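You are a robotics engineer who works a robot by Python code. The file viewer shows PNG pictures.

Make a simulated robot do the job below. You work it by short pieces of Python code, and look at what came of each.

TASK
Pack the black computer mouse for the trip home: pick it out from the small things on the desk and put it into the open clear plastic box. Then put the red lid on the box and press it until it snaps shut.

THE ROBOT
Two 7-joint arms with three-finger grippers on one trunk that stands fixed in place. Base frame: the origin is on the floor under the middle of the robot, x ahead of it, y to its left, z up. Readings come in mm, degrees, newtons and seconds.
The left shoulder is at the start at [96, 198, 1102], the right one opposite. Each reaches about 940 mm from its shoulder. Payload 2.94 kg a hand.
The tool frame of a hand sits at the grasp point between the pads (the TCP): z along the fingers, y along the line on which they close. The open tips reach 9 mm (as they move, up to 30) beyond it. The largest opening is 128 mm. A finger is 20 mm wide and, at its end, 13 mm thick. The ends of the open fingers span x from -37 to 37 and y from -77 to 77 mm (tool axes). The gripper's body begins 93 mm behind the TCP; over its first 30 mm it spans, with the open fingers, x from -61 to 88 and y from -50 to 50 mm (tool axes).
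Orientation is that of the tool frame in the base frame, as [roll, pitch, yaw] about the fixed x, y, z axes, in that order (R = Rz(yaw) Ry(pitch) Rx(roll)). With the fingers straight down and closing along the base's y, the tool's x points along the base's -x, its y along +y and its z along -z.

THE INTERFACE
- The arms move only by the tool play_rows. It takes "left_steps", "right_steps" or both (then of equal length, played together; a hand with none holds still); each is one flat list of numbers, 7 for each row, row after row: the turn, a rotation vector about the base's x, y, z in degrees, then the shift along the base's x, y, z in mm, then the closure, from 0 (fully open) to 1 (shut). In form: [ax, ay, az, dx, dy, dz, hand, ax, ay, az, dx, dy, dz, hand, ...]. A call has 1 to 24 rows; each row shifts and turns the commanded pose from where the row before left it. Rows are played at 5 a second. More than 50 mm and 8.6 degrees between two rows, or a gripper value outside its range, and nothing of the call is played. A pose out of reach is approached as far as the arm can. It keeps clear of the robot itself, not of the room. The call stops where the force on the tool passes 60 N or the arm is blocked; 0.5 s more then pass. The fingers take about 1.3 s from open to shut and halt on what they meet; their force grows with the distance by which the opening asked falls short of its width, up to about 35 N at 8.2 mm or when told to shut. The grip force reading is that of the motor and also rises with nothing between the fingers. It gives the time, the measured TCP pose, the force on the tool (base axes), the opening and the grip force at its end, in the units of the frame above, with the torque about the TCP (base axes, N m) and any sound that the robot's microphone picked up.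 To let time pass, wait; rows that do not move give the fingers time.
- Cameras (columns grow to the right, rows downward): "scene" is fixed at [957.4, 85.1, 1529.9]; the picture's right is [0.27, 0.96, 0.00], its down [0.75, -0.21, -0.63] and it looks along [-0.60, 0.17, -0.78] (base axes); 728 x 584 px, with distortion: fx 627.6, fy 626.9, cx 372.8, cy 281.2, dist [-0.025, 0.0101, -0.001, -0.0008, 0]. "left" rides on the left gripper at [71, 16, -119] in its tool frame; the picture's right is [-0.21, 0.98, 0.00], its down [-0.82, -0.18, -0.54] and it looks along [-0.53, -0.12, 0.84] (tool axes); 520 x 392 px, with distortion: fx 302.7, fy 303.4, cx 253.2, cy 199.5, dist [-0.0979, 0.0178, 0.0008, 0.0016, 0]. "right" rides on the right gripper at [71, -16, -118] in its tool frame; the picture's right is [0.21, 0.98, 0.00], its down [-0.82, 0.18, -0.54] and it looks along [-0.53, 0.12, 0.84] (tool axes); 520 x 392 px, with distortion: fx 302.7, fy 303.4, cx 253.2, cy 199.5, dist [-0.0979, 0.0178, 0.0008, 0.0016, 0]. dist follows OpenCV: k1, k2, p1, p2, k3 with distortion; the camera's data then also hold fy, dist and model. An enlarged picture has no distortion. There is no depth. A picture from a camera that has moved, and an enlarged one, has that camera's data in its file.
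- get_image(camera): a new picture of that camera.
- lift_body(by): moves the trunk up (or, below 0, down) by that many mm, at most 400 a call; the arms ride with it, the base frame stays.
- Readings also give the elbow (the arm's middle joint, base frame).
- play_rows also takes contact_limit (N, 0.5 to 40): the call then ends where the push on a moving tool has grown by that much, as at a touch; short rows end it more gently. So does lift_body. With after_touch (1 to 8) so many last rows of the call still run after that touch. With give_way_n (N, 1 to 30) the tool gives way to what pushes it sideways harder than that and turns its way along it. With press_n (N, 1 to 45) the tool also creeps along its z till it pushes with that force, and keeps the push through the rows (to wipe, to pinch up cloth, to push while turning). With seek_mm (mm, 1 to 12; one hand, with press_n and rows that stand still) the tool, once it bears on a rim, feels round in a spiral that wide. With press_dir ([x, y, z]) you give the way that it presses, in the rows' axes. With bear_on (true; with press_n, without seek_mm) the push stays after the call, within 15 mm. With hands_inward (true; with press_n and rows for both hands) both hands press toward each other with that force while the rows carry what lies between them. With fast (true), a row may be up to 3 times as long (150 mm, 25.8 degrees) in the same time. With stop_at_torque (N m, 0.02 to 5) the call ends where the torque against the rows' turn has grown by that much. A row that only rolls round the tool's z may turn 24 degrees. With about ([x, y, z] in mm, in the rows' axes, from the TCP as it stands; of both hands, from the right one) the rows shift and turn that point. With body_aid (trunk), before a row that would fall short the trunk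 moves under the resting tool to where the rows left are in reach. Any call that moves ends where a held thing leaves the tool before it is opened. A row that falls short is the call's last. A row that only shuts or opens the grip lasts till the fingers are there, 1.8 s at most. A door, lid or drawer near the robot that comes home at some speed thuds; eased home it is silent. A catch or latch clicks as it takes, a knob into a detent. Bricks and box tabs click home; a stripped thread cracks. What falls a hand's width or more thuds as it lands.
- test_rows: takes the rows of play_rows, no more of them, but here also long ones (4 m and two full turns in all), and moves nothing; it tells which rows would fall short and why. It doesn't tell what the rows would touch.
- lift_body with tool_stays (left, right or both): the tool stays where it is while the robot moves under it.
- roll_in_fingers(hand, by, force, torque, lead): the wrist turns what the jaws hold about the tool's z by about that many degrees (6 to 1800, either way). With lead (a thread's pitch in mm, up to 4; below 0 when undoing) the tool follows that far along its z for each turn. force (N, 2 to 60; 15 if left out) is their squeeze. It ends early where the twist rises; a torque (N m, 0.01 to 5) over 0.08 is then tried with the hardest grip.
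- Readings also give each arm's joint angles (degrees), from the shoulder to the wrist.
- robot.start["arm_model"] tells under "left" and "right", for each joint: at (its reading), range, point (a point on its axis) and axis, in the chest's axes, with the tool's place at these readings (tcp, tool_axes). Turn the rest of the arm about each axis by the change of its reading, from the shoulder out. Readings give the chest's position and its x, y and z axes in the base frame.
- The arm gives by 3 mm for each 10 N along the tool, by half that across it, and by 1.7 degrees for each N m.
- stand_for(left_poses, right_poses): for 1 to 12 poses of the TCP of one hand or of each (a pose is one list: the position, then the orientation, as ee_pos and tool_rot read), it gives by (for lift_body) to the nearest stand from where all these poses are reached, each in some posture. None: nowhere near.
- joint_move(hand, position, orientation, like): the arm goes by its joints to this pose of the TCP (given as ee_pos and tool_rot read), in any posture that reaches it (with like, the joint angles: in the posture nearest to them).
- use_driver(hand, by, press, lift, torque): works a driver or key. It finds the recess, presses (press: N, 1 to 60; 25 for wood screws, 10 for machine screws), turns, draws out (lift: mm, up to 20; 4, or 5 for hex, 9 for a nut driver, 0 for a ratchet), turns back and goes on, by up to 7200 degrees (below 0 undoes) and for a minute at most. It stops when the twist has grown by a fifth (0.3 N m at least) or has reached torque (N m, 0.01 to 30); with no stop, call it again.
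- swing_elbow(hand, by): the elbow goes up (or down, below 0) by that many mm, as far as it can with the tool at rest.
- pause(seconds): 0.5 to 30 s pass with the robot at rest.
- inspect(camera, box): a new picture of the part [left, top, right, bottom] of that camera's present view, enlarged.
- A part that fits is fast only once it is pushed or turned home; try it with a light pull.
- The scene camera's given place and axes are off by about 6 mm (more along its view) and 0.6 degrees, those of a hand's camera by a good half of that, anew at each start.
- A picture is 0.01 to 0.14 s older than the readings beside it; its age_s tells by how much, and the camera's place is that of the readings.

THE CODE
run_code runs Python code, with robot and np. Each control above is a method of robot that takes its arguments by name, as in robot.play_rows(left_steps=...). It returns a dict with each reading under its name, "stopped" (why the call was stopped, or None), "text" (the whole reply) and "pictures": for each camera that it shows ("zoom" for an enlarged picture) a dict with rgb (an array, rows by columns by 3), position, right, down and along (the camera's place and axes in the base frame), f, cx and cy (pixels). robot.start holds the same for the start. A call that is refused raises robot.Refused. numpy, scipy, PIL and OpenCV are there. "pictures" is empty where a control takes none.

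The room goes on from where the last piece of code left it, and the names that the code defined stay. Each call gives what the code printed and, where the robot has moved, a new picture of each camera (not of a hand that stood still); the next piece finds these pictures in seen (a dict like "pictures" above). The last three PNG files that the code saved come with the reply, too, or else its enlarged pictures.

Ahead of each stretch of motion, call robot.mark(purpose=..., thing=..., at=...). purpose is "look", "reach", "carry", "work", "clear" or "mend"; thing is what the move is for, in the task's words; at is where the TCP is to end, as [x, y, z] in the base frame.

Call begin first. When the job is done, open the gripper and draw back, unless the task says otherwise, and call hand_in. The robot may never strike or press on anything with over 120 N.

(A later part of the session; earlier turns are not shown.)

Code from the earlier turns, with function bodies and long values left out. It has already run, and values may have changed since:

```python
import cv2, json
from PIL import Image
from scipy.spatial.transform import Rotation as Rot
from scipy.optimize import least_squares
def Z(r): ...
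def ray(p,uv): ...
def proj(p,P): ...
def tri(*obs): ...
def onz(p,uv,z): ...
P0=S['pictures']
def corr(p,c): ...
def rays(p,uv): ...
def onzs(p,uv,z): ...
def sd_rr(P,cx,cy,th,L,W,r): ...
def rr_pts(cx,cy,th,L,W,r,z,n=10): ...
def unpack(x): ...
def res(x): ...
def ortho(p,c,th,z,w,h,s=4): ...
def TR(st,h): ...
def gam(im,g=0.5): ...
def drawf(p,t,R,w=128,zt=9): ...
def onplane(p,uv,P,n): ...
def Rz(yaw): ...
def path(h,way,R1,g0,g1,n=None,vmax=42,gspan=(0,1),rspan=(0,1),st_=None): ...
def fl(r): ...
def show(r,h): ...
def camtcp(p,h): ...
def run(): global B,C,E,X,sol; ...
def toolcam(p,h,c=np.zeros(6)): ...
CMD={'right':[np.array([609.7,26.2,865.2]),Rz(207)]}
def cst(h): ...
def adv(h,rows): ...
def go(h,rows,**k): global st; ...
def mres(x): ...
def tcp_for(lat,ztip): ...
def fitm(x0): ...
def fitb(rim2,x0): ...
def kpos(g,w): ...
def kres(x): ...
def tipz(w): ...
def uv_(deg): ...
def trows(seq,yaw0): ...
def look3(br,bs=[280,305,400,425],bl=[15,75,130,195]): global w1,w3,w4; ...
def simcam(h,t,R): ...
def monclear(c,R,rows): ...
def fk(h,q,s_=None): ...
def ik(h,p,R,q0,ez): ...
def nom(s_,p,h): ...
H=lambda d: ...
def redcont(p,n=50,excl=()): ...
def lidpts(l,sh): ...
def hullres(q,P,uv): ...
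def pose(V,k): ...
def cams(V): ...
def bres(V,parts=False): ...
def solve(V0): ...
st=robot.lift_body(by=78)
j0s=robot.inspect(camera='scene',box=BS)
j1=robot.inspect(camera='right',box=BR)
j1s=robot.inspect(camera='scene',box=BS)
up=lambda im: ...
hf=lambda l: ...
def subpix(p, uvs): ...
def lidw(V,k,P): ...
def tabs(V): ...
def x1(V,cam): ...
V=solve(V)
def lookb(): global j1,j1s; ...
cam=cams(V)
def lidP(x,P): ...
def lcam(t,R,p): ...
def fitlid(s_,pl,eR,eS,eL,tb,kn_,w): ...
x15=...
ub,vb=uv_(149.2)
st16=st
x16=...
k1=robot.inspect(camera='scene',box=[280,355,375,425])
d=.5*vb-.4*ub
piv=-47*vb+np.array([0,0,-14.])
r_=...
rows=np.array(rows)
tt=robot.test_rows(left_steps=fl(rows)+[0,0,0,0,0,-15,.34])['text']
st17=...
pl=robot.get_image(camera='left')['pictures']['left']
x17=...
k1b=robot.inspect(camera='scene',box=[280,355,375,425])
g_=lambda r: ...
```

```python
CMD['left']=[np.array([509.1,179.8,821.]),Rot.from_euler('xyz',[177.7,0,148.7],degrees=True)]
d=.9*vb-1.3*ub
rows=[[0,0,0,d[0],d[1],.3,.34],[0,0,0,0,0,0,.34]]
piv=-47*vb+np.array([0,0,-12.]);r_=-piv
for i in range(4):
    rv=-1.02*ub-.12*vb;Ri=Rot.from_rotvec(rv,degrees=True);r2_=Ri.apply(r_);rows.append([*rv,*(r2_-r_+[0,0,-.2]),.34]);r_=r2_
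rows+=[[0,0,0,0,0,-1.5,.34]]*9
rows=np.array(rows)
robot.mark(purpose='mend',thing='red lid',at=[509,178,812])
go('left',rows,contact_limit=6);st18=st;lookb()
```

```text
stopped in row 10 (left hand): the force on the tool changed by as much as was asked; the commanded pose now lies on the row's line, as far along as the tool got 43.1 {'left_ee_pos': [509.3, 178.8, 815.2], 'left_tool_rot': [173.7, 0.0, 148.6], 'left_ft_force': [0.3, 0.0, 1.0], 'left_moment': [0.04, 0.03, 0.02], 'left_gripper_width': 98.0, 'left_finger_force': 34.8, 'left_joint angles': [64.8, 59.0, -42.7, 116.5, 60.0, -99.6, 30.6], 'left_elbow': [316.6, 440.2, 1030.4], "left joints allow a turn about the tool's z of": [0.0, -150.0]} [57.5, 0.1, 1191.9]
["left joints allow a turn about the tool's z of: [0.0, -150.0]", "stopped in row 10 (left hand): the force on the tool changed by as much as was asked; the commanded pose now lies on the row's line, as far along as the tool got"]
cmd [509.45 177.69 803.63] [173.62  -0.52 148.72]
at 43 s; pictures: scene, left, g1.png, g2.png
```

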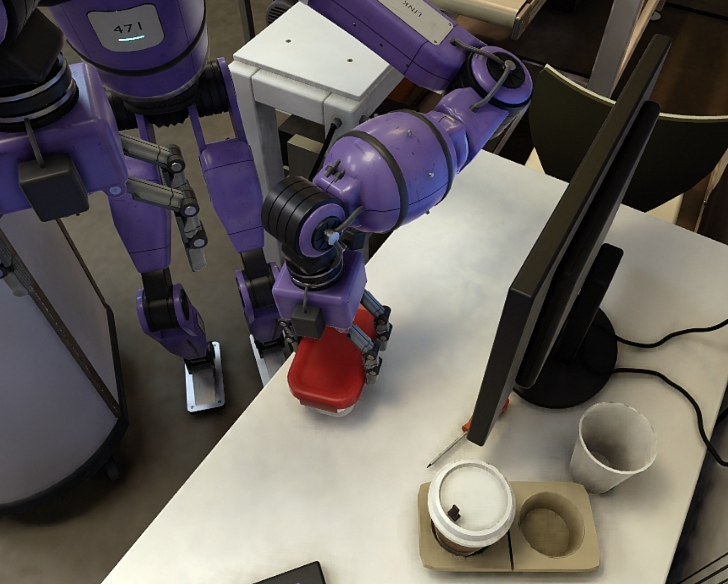

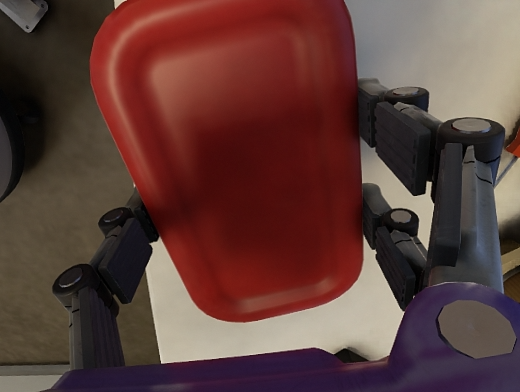

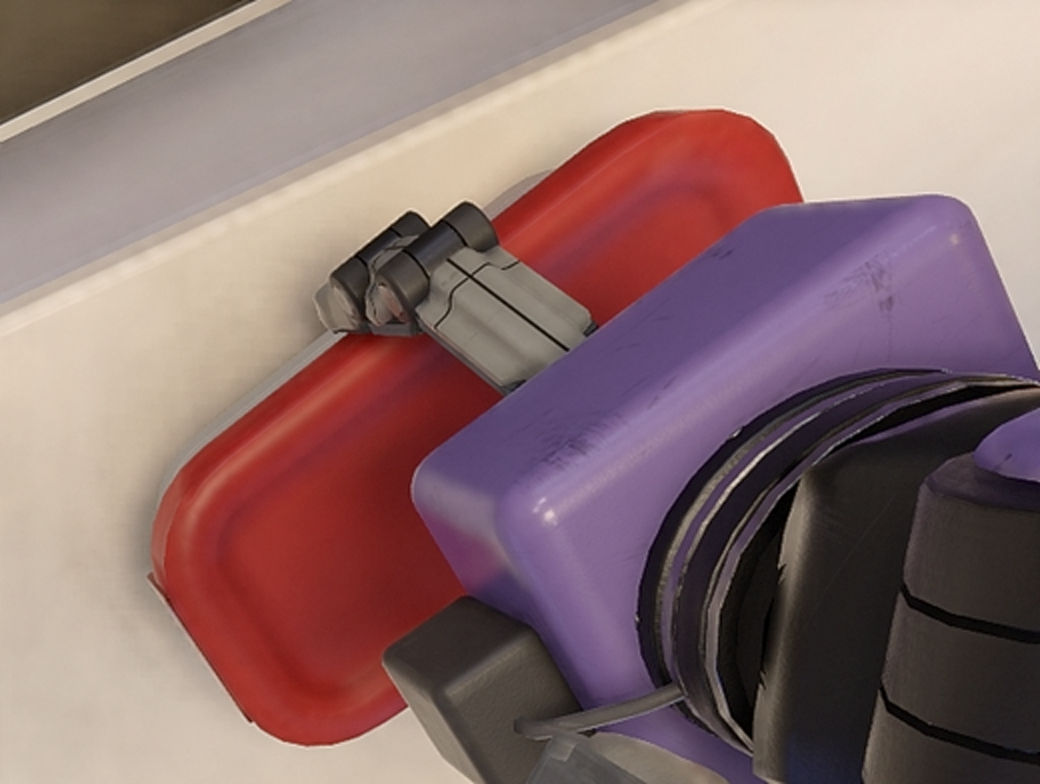

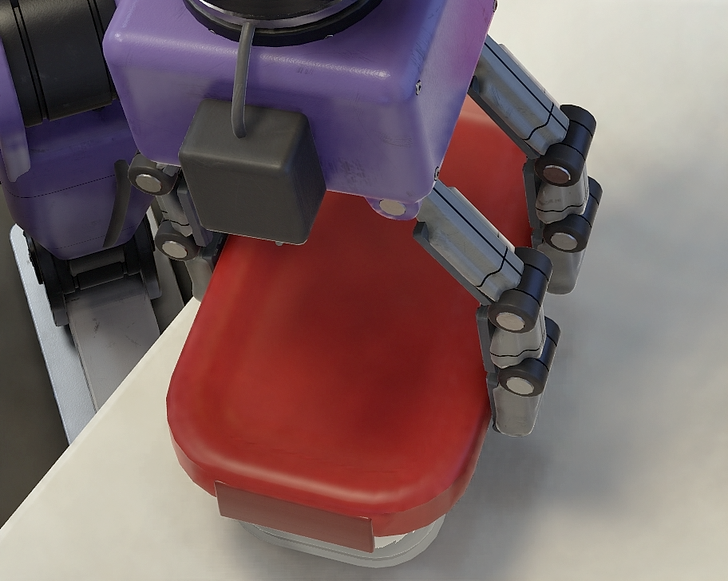

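```python
CMD['left'][0]=np.array([509.45,177.7,815.])
S18=(j1,j1s)
robot.mark(purpose='work',thing='red lid',at=[509,179,811])
go('left',[[0,0,0,0,0,-2,.34]]*6,contact_limit=35);st19=st;lookb()
```

```text
None 44.5 {'left_ee_pos': [510.4, 178.0, 814.3], 'left_tool_rot': [173.7, 0.0, 148.6], 'left_ft_force': [-2.8, 2.2, 23.2], 'left_moment': [0.05, 0.2, -0.04], 'left_gripper_width': 98.0, 'left_finger_force': 35.0, 'left_joint angles': [64.7, 58.7, -42.8, 116.0, 59.8, -99.5, 30.3], 'left_elbow': [317.0, 442.3, 1023.8], "left joints allow a turn about the tool's z of": [10.0, -150.0]} [53.8, 0.2, 1192.3]
["left joints allow a turn about the tool's z of: [10.0, -150.0]", 'heard: snap']
cmd [509.45 177.7  803.  ] [173.62  -0.52 148.72]
at 45 s; pictures: scene, g1.png, g2.png
```

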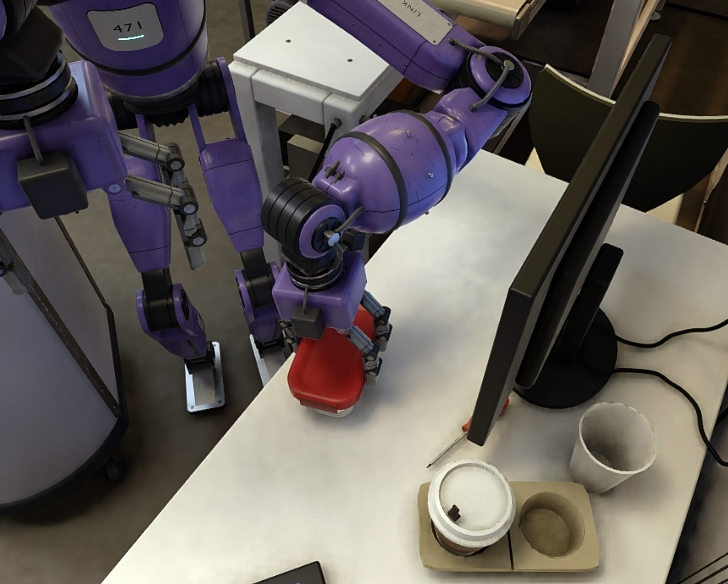

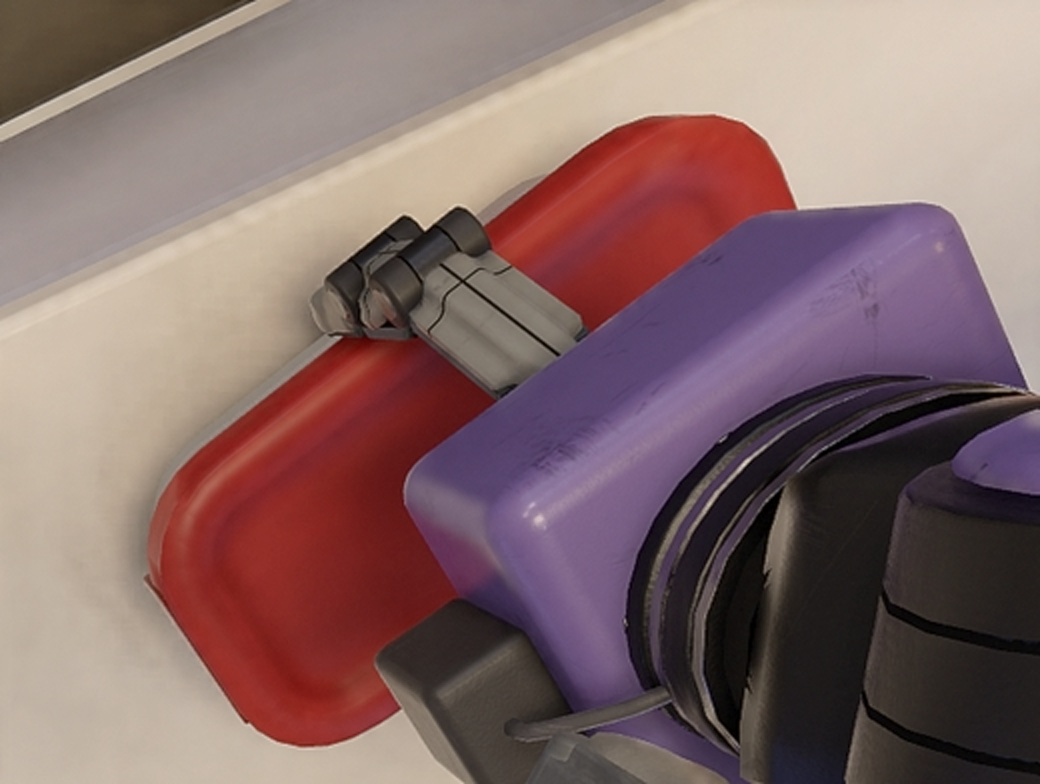

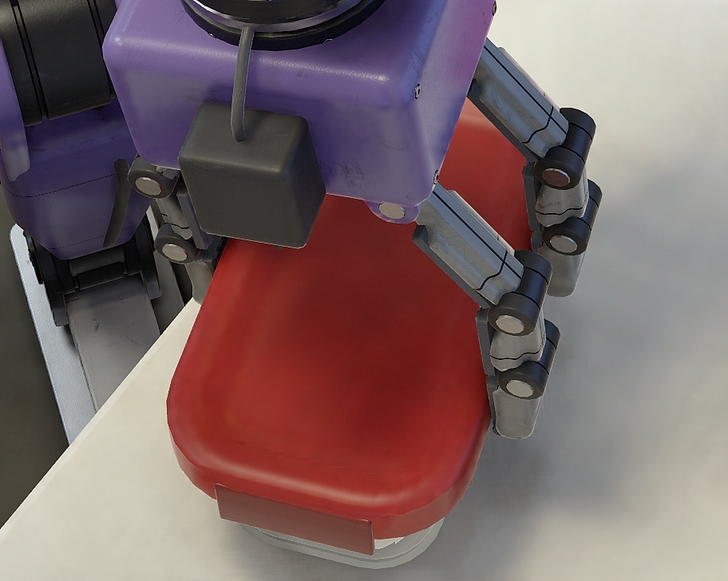

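```python
S19=(j1,j1s)
robot.mark(purpose='work',thing='red lid',at=[509,178,823])
go('left',[[0,0,0,0,0,6,.34],[0,0,0,0,0,6,.34],[0,0,0,0,0,5,.34],[0,0,0,0,0,3,.34]]+[[0,0,0,0,0,0,.34]]*3);st20=st;lookb()
Image.fromarray(np.hstack([Z(S19[1])['rgb'][380:,150:500],Z(j1s)['rgb'][380:,150:500]]).repeat(2,0).repeat(2,1)).save('m.png')
```

```text
None 46.0 {'left_ee_pos': [509.6, 178.3, 823.6], 'left_tool_rot': [173.8, 0.0, 148.6], 'left_ft_force': [-0.6, 0.9, -1.0], 'left_mean force': [0.21, -0.18, -1.9], 'left_moment': [0.02, -0.01, -0.01], 'left_gripper_width': 98.0, 'left_finger_force': 34.3, 'left_joint angles': [65.2, 59.2, -42.1, 117.0, 60.9, -100.5, 30.9], 'left_elbow': [319.0, 441.4, 1029.1], "left joints allow a turn about the tool's z of": [0.0, -150.0]} [55.3, 0.7, 1192.0]
["left joints allow a turn about the tool's z of: [0.0, -150.0]"]
cmd [509.45 177.7  823.  ] [173.62  -0.52 148.72]
at 46 s; pictures: scene, left, g1.png, g2.png, m.png
```

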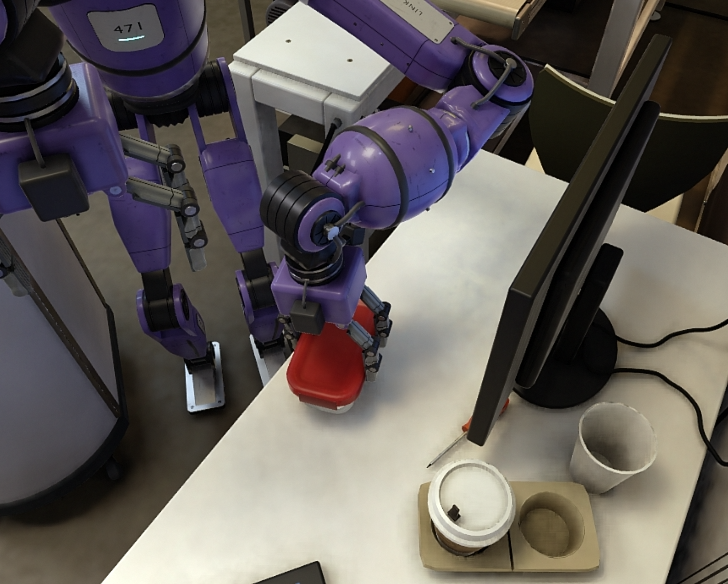

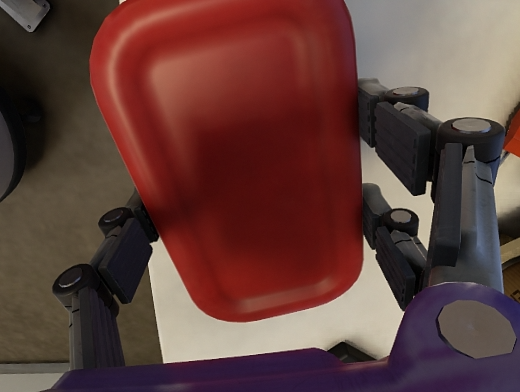

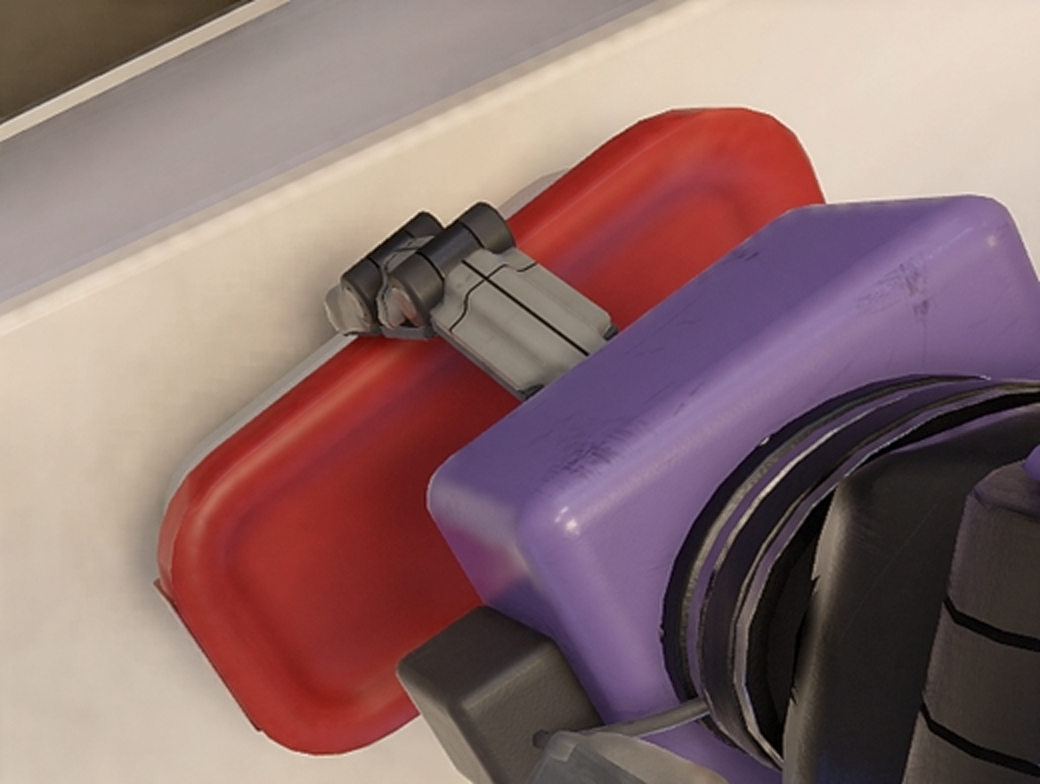

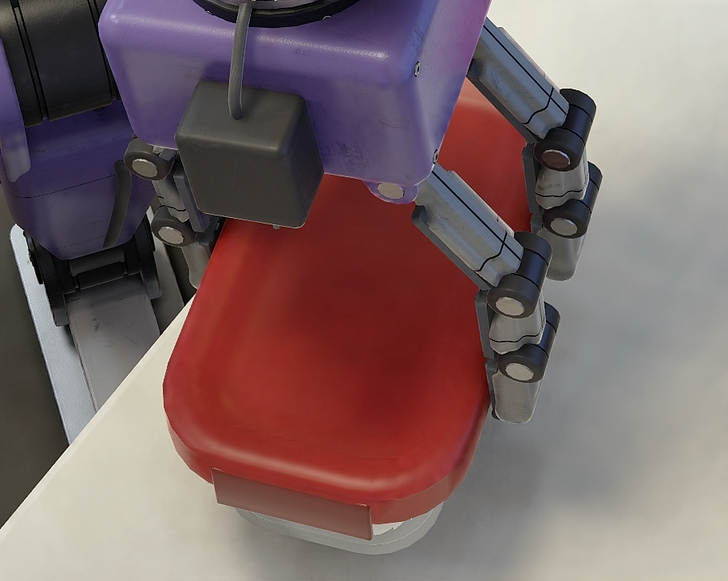

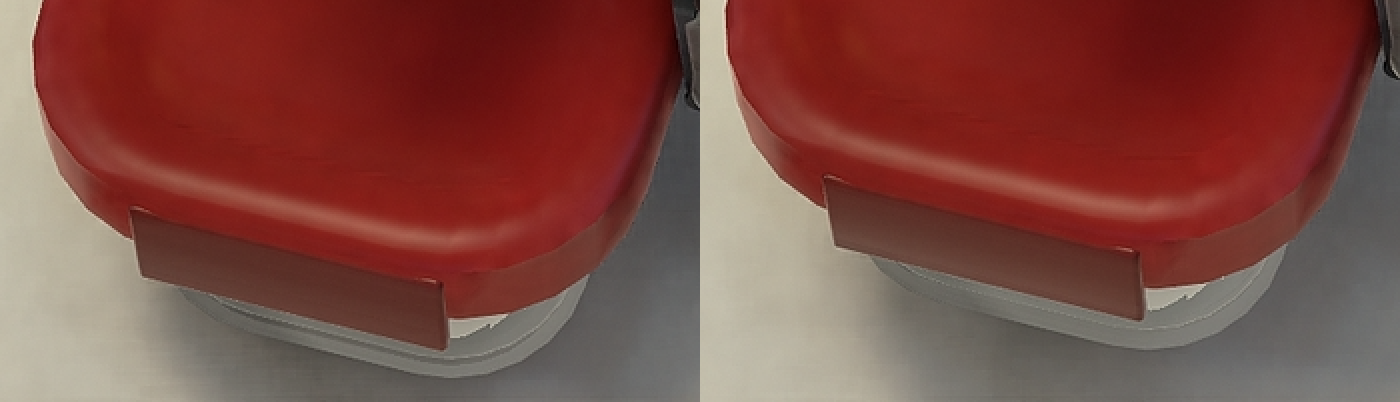

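```python
robot.mark(purpose='carry',thing='clear plastic box',at=[509,178,814])
go('left',[[0,0,0,0,0,-4,.34],[0,0,0,0,0,-3.5,.34],[0,0,0,0,0,-2,.34]],contact_limit=4)
CMD['left'][0][2]=st['left_ee_pos'][2]
c=CMD['left'][0]
rw=path('left',[c+[0,0,70]+5*vb,c+[0,0,90]+5*vb,[455,265,935]],Rz(148.7),0,0,n=8,rspan=(.25,1),st_=cst('left'))
rw=np.vstack([[[0,0,0,0,0,0,0]],rw]);print(c+np.cumsum(rw[:,3:6],0))
tt=robot.test_rows(left_steps=fl(rw))['text'];print(tt)
if 'every row' in tt and st['left_ft_force'][2]>-1:
    robot.mark(purpose='clear',thing='red lid',at=[455,265,935])
    go('left',rw);lookb()
```

```text
None 47.0 {'left_ee_pos': [510.2, 178.6, 814.5], 'left_tool_rot': [173.7, 0.0, 148.6], 'left_ft_force': [-0.4, 0.1, -1.7], 'left_moment': [0.05, -0.01, 0.04], 'left_gripper_width': 98.0, 'left_finger_force': 34.5, 'left_joint angles': [64.6, 58.9, -42.6, 116.4, 59.8, -99.5, 30.5], 'left_elbow': [318.4, 439.1, 1030.6], "left joints allow a turn about the tool's z of": [10.0, -150.0]} [55.2, 0.6, 1192.0]
["left joints allow a turn about the tool's z of: [10.0, -150.0]"]
cmd [509.45 177.7  813.5 ] [173.62  -0.52 148.72]
[[509.45 177.7  814.5 ]
 [509.17 177.23 822.28]
 [508.29 176.35 842.79]
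 [505.48 178.37 871.57]
 [496.03 193.15 899.26]
 [481.76 217.85 916.23]
 [468.35 241.44 926.6 ]
 [458.69 258.49 932.8 ]
 [455.   265.   935.  ]]
every row is in reach
at 47 s; pictures: scene, left
```

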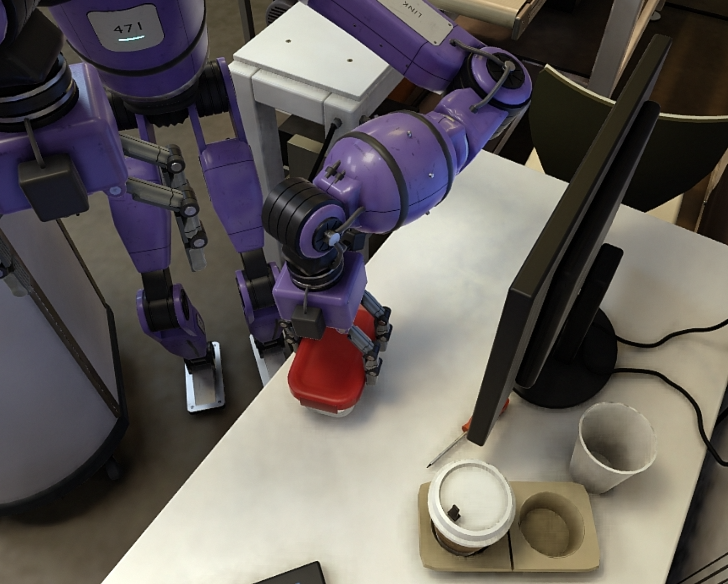

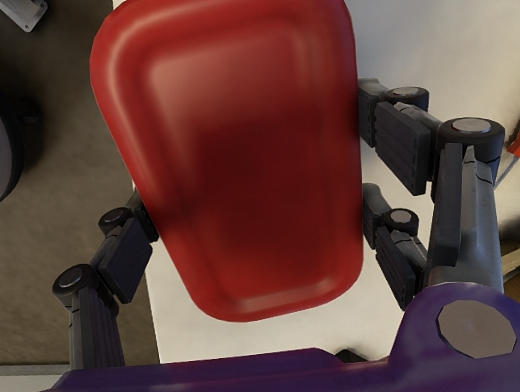

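```python
go('left',[[0,0,0,0,0,-1.2,.34]])
robot.mark(purpose='clear',thing='red lid',at=[455,265,934])
go('left',rw);lookb()
f1=robot.inspect(camera='left',box=[130,90,400,330]);Image.fromarray(up(gam(Z(f1)['rgb'],.8))).save('m.png')
```

```text
None 47.4 {'left_ee_pos': [510.4, 177.6, 814.2], 'left_tool_rot': [173.7, 0.0, 148.6], 'left_ft_force': [0.5, 0.7, -1.2], 'left_moment': [0.01, 0.03, -0.01], 'left_gripper_width': 98.0, 'left_finger_force': 34.4, 'left_joint angles': [64.7, 58.7, -42.7, 116.2, 59.8, -99.6, 30.5], 'left_elbow': [315.7, 438.7, 1027.0], "left joints allow a turn about the tool's z of": [0.0, -150.0]} [55.2, 0.6, 1192.1]
["left joints allow a turn about the tool's z of: [0.0, -150.0]"]
cmd [509.45 177.7  813.3 ] [173.62  -0.52 148.72]
None 50.3 {'left_ee_pos': [454.9, 266.1, 934.2], 'left_tool_rot': [-179.8, 0.7, 148.7], 'left_ft_force': [0.1, 0.1, 0.1], 'left_moment': [-0.02, 0.01, 0.0], 'left_gripper_width': 127.8, 'left_finger_force': 0.1, 'left_joint angles': [57.0, 84.1, -24.4, 127.6, 86.4, -94.1, 24.8], 'left_elbow': [238.5, 529.4, 1146.5], "left joints allow a turn about the tool's z of": [190.0, -150.0]} [55.1, 0.6, 1192.2]
["left joints allow a turn about the tool's z of: [190.0, -150.0]"]
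cmd [455.  265.  933.8] [180.   -0.  148.7]
at 50 s; pictures: scene, left, g1.png, g2.png, m.png
```

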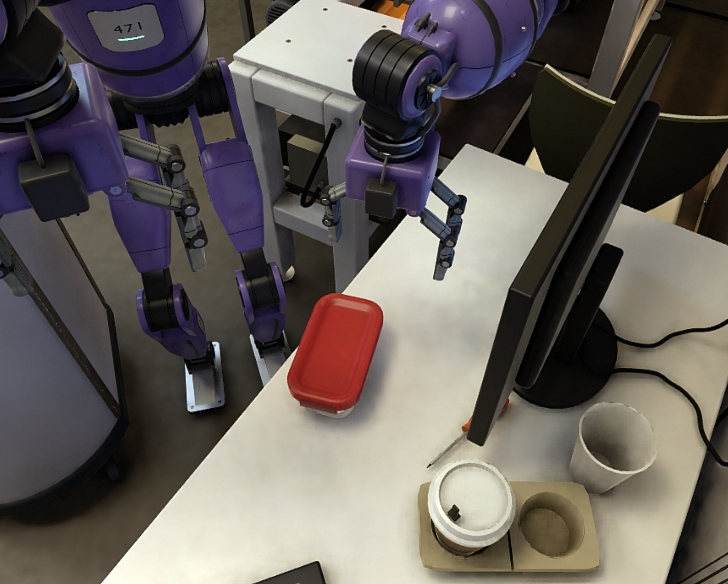

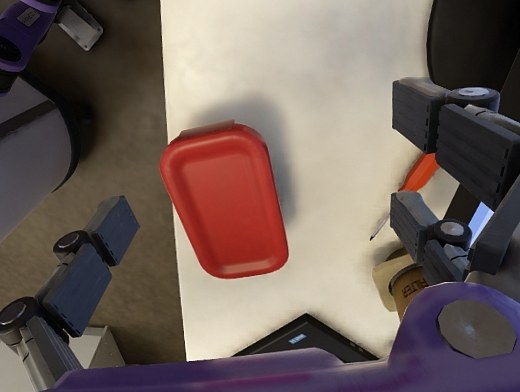

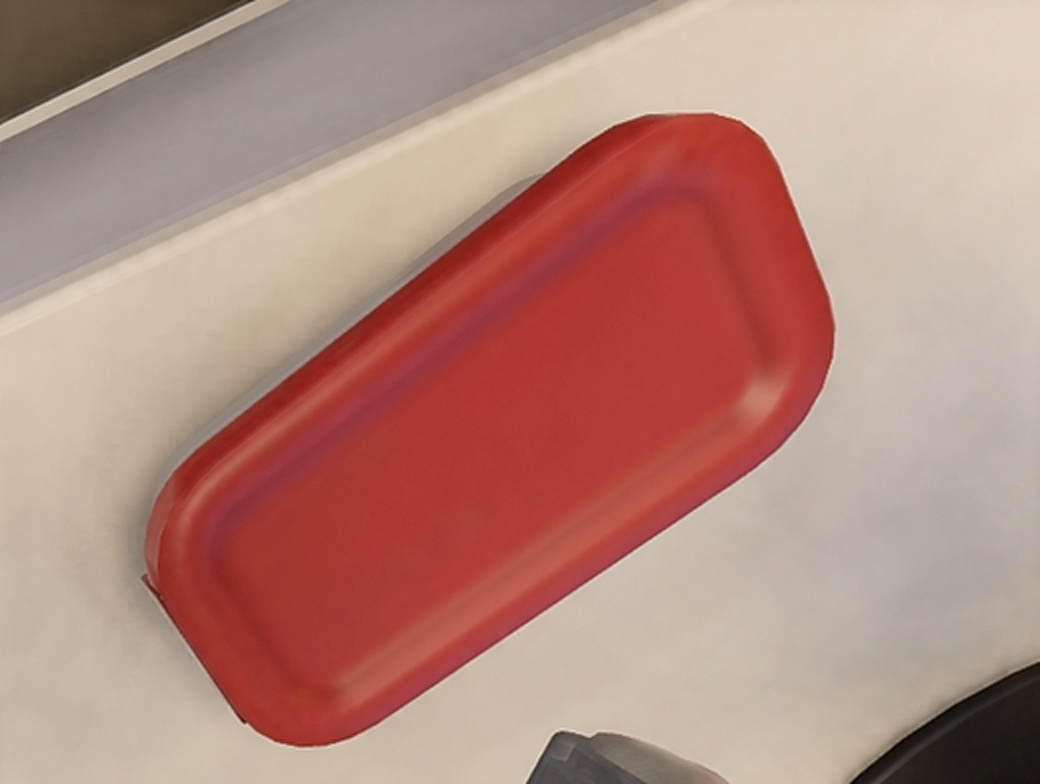

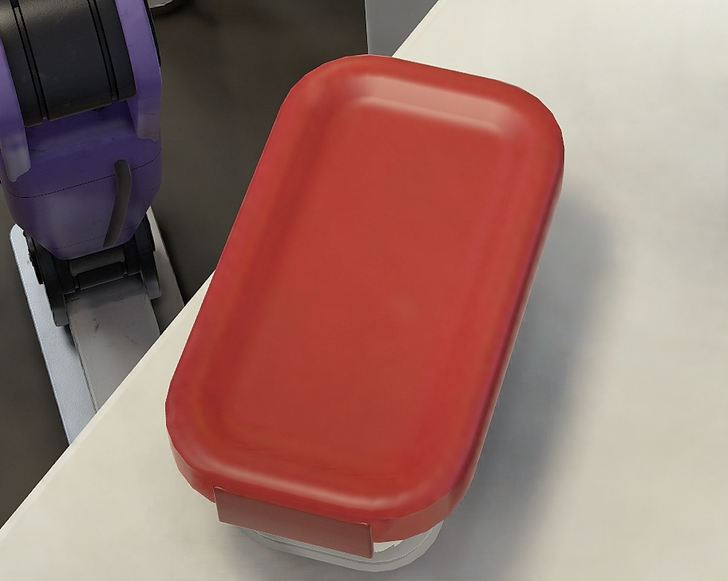

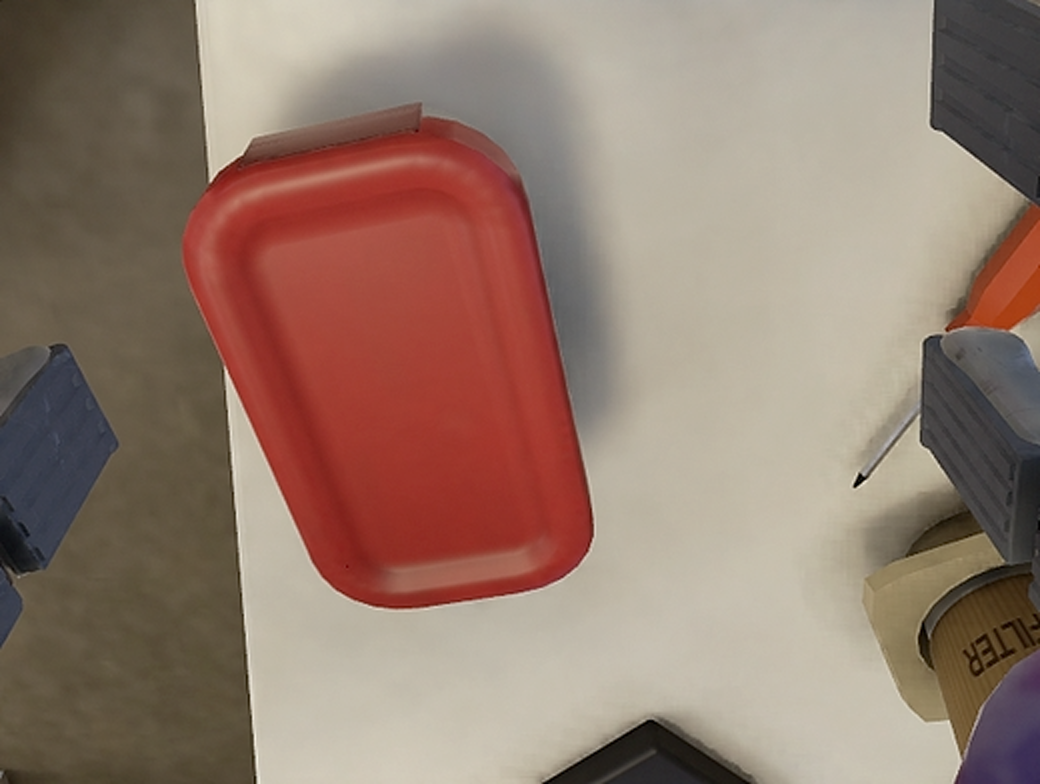

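```python
pl=seen['left'];t,R,_=nom(st,pl,'left');R=R.as_matrix();P=lidpts([0,0,0,0],V['sh'])
a1=redcont(Z(j1),40,[(60,280,130,370)]);a2=redcont(Z(j1s),40,[(205,480,380,565)])
a3=subpix(Z(f1),hf([(185,240),(215,345),(265,455),(320,573),(390,608),(480,599),(560,580),(593,525),(570,390),(535,230)]))
qr=cam('R12',Z(j1));qs=cam('s',Z(j1s))
def f(x):
    Q=lidP(x,P);ql=lcam(t+x[6:9],R,Z(f1))
    return np.r_[hullres(qr,Q,a1),hullres(qs,Q,a2),hullres(ql,Q,a3),(proj(qs,lidP(x,tabs(V)))-[(214,488),(369,524),(219,522),(373,558)]).ravel()*.5,x[6:9]]
s=least_squares(f,[509,181,823,0,0,149,0,0,0],loss='soft_l1');print(s.x,np.median(np.abs(s.fun)))
gg=lambda im:cv2.cvtColor(im,cv2.COLOR_RGB2GRAY)
Image.fromarray(np.dstack([gg(P0['scene']['rgb']),gg(seen['scene']['rgb']),gg(seen['scene']['rgb'])])).save('m.png')
```

```text
left [454.9 266.1 934.2] [455.27 265.55 935.18] [453.95 265.94 935.39]
[510.6  178.82 822.59  -0.02  -0.16 148.97   0.02  -0.46  -0.05] 0.19054818777685711
at 50 s; pictures: m.png
```

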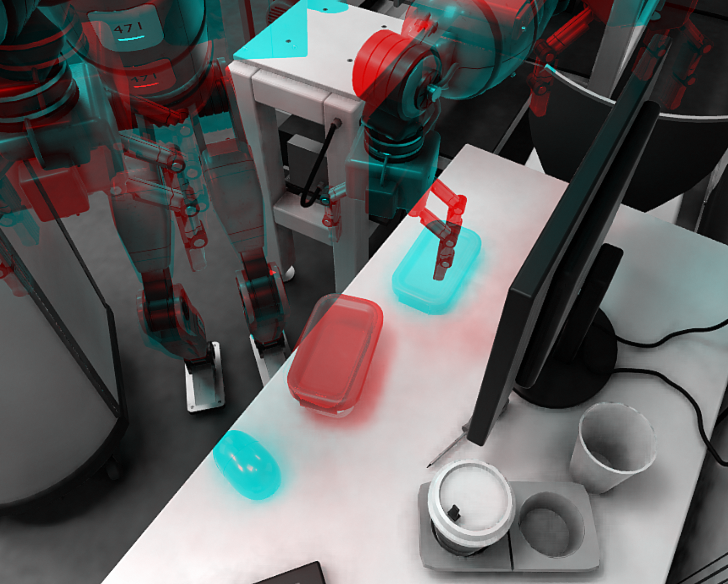

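Request:
hand_in()

```text
Handed in.
```

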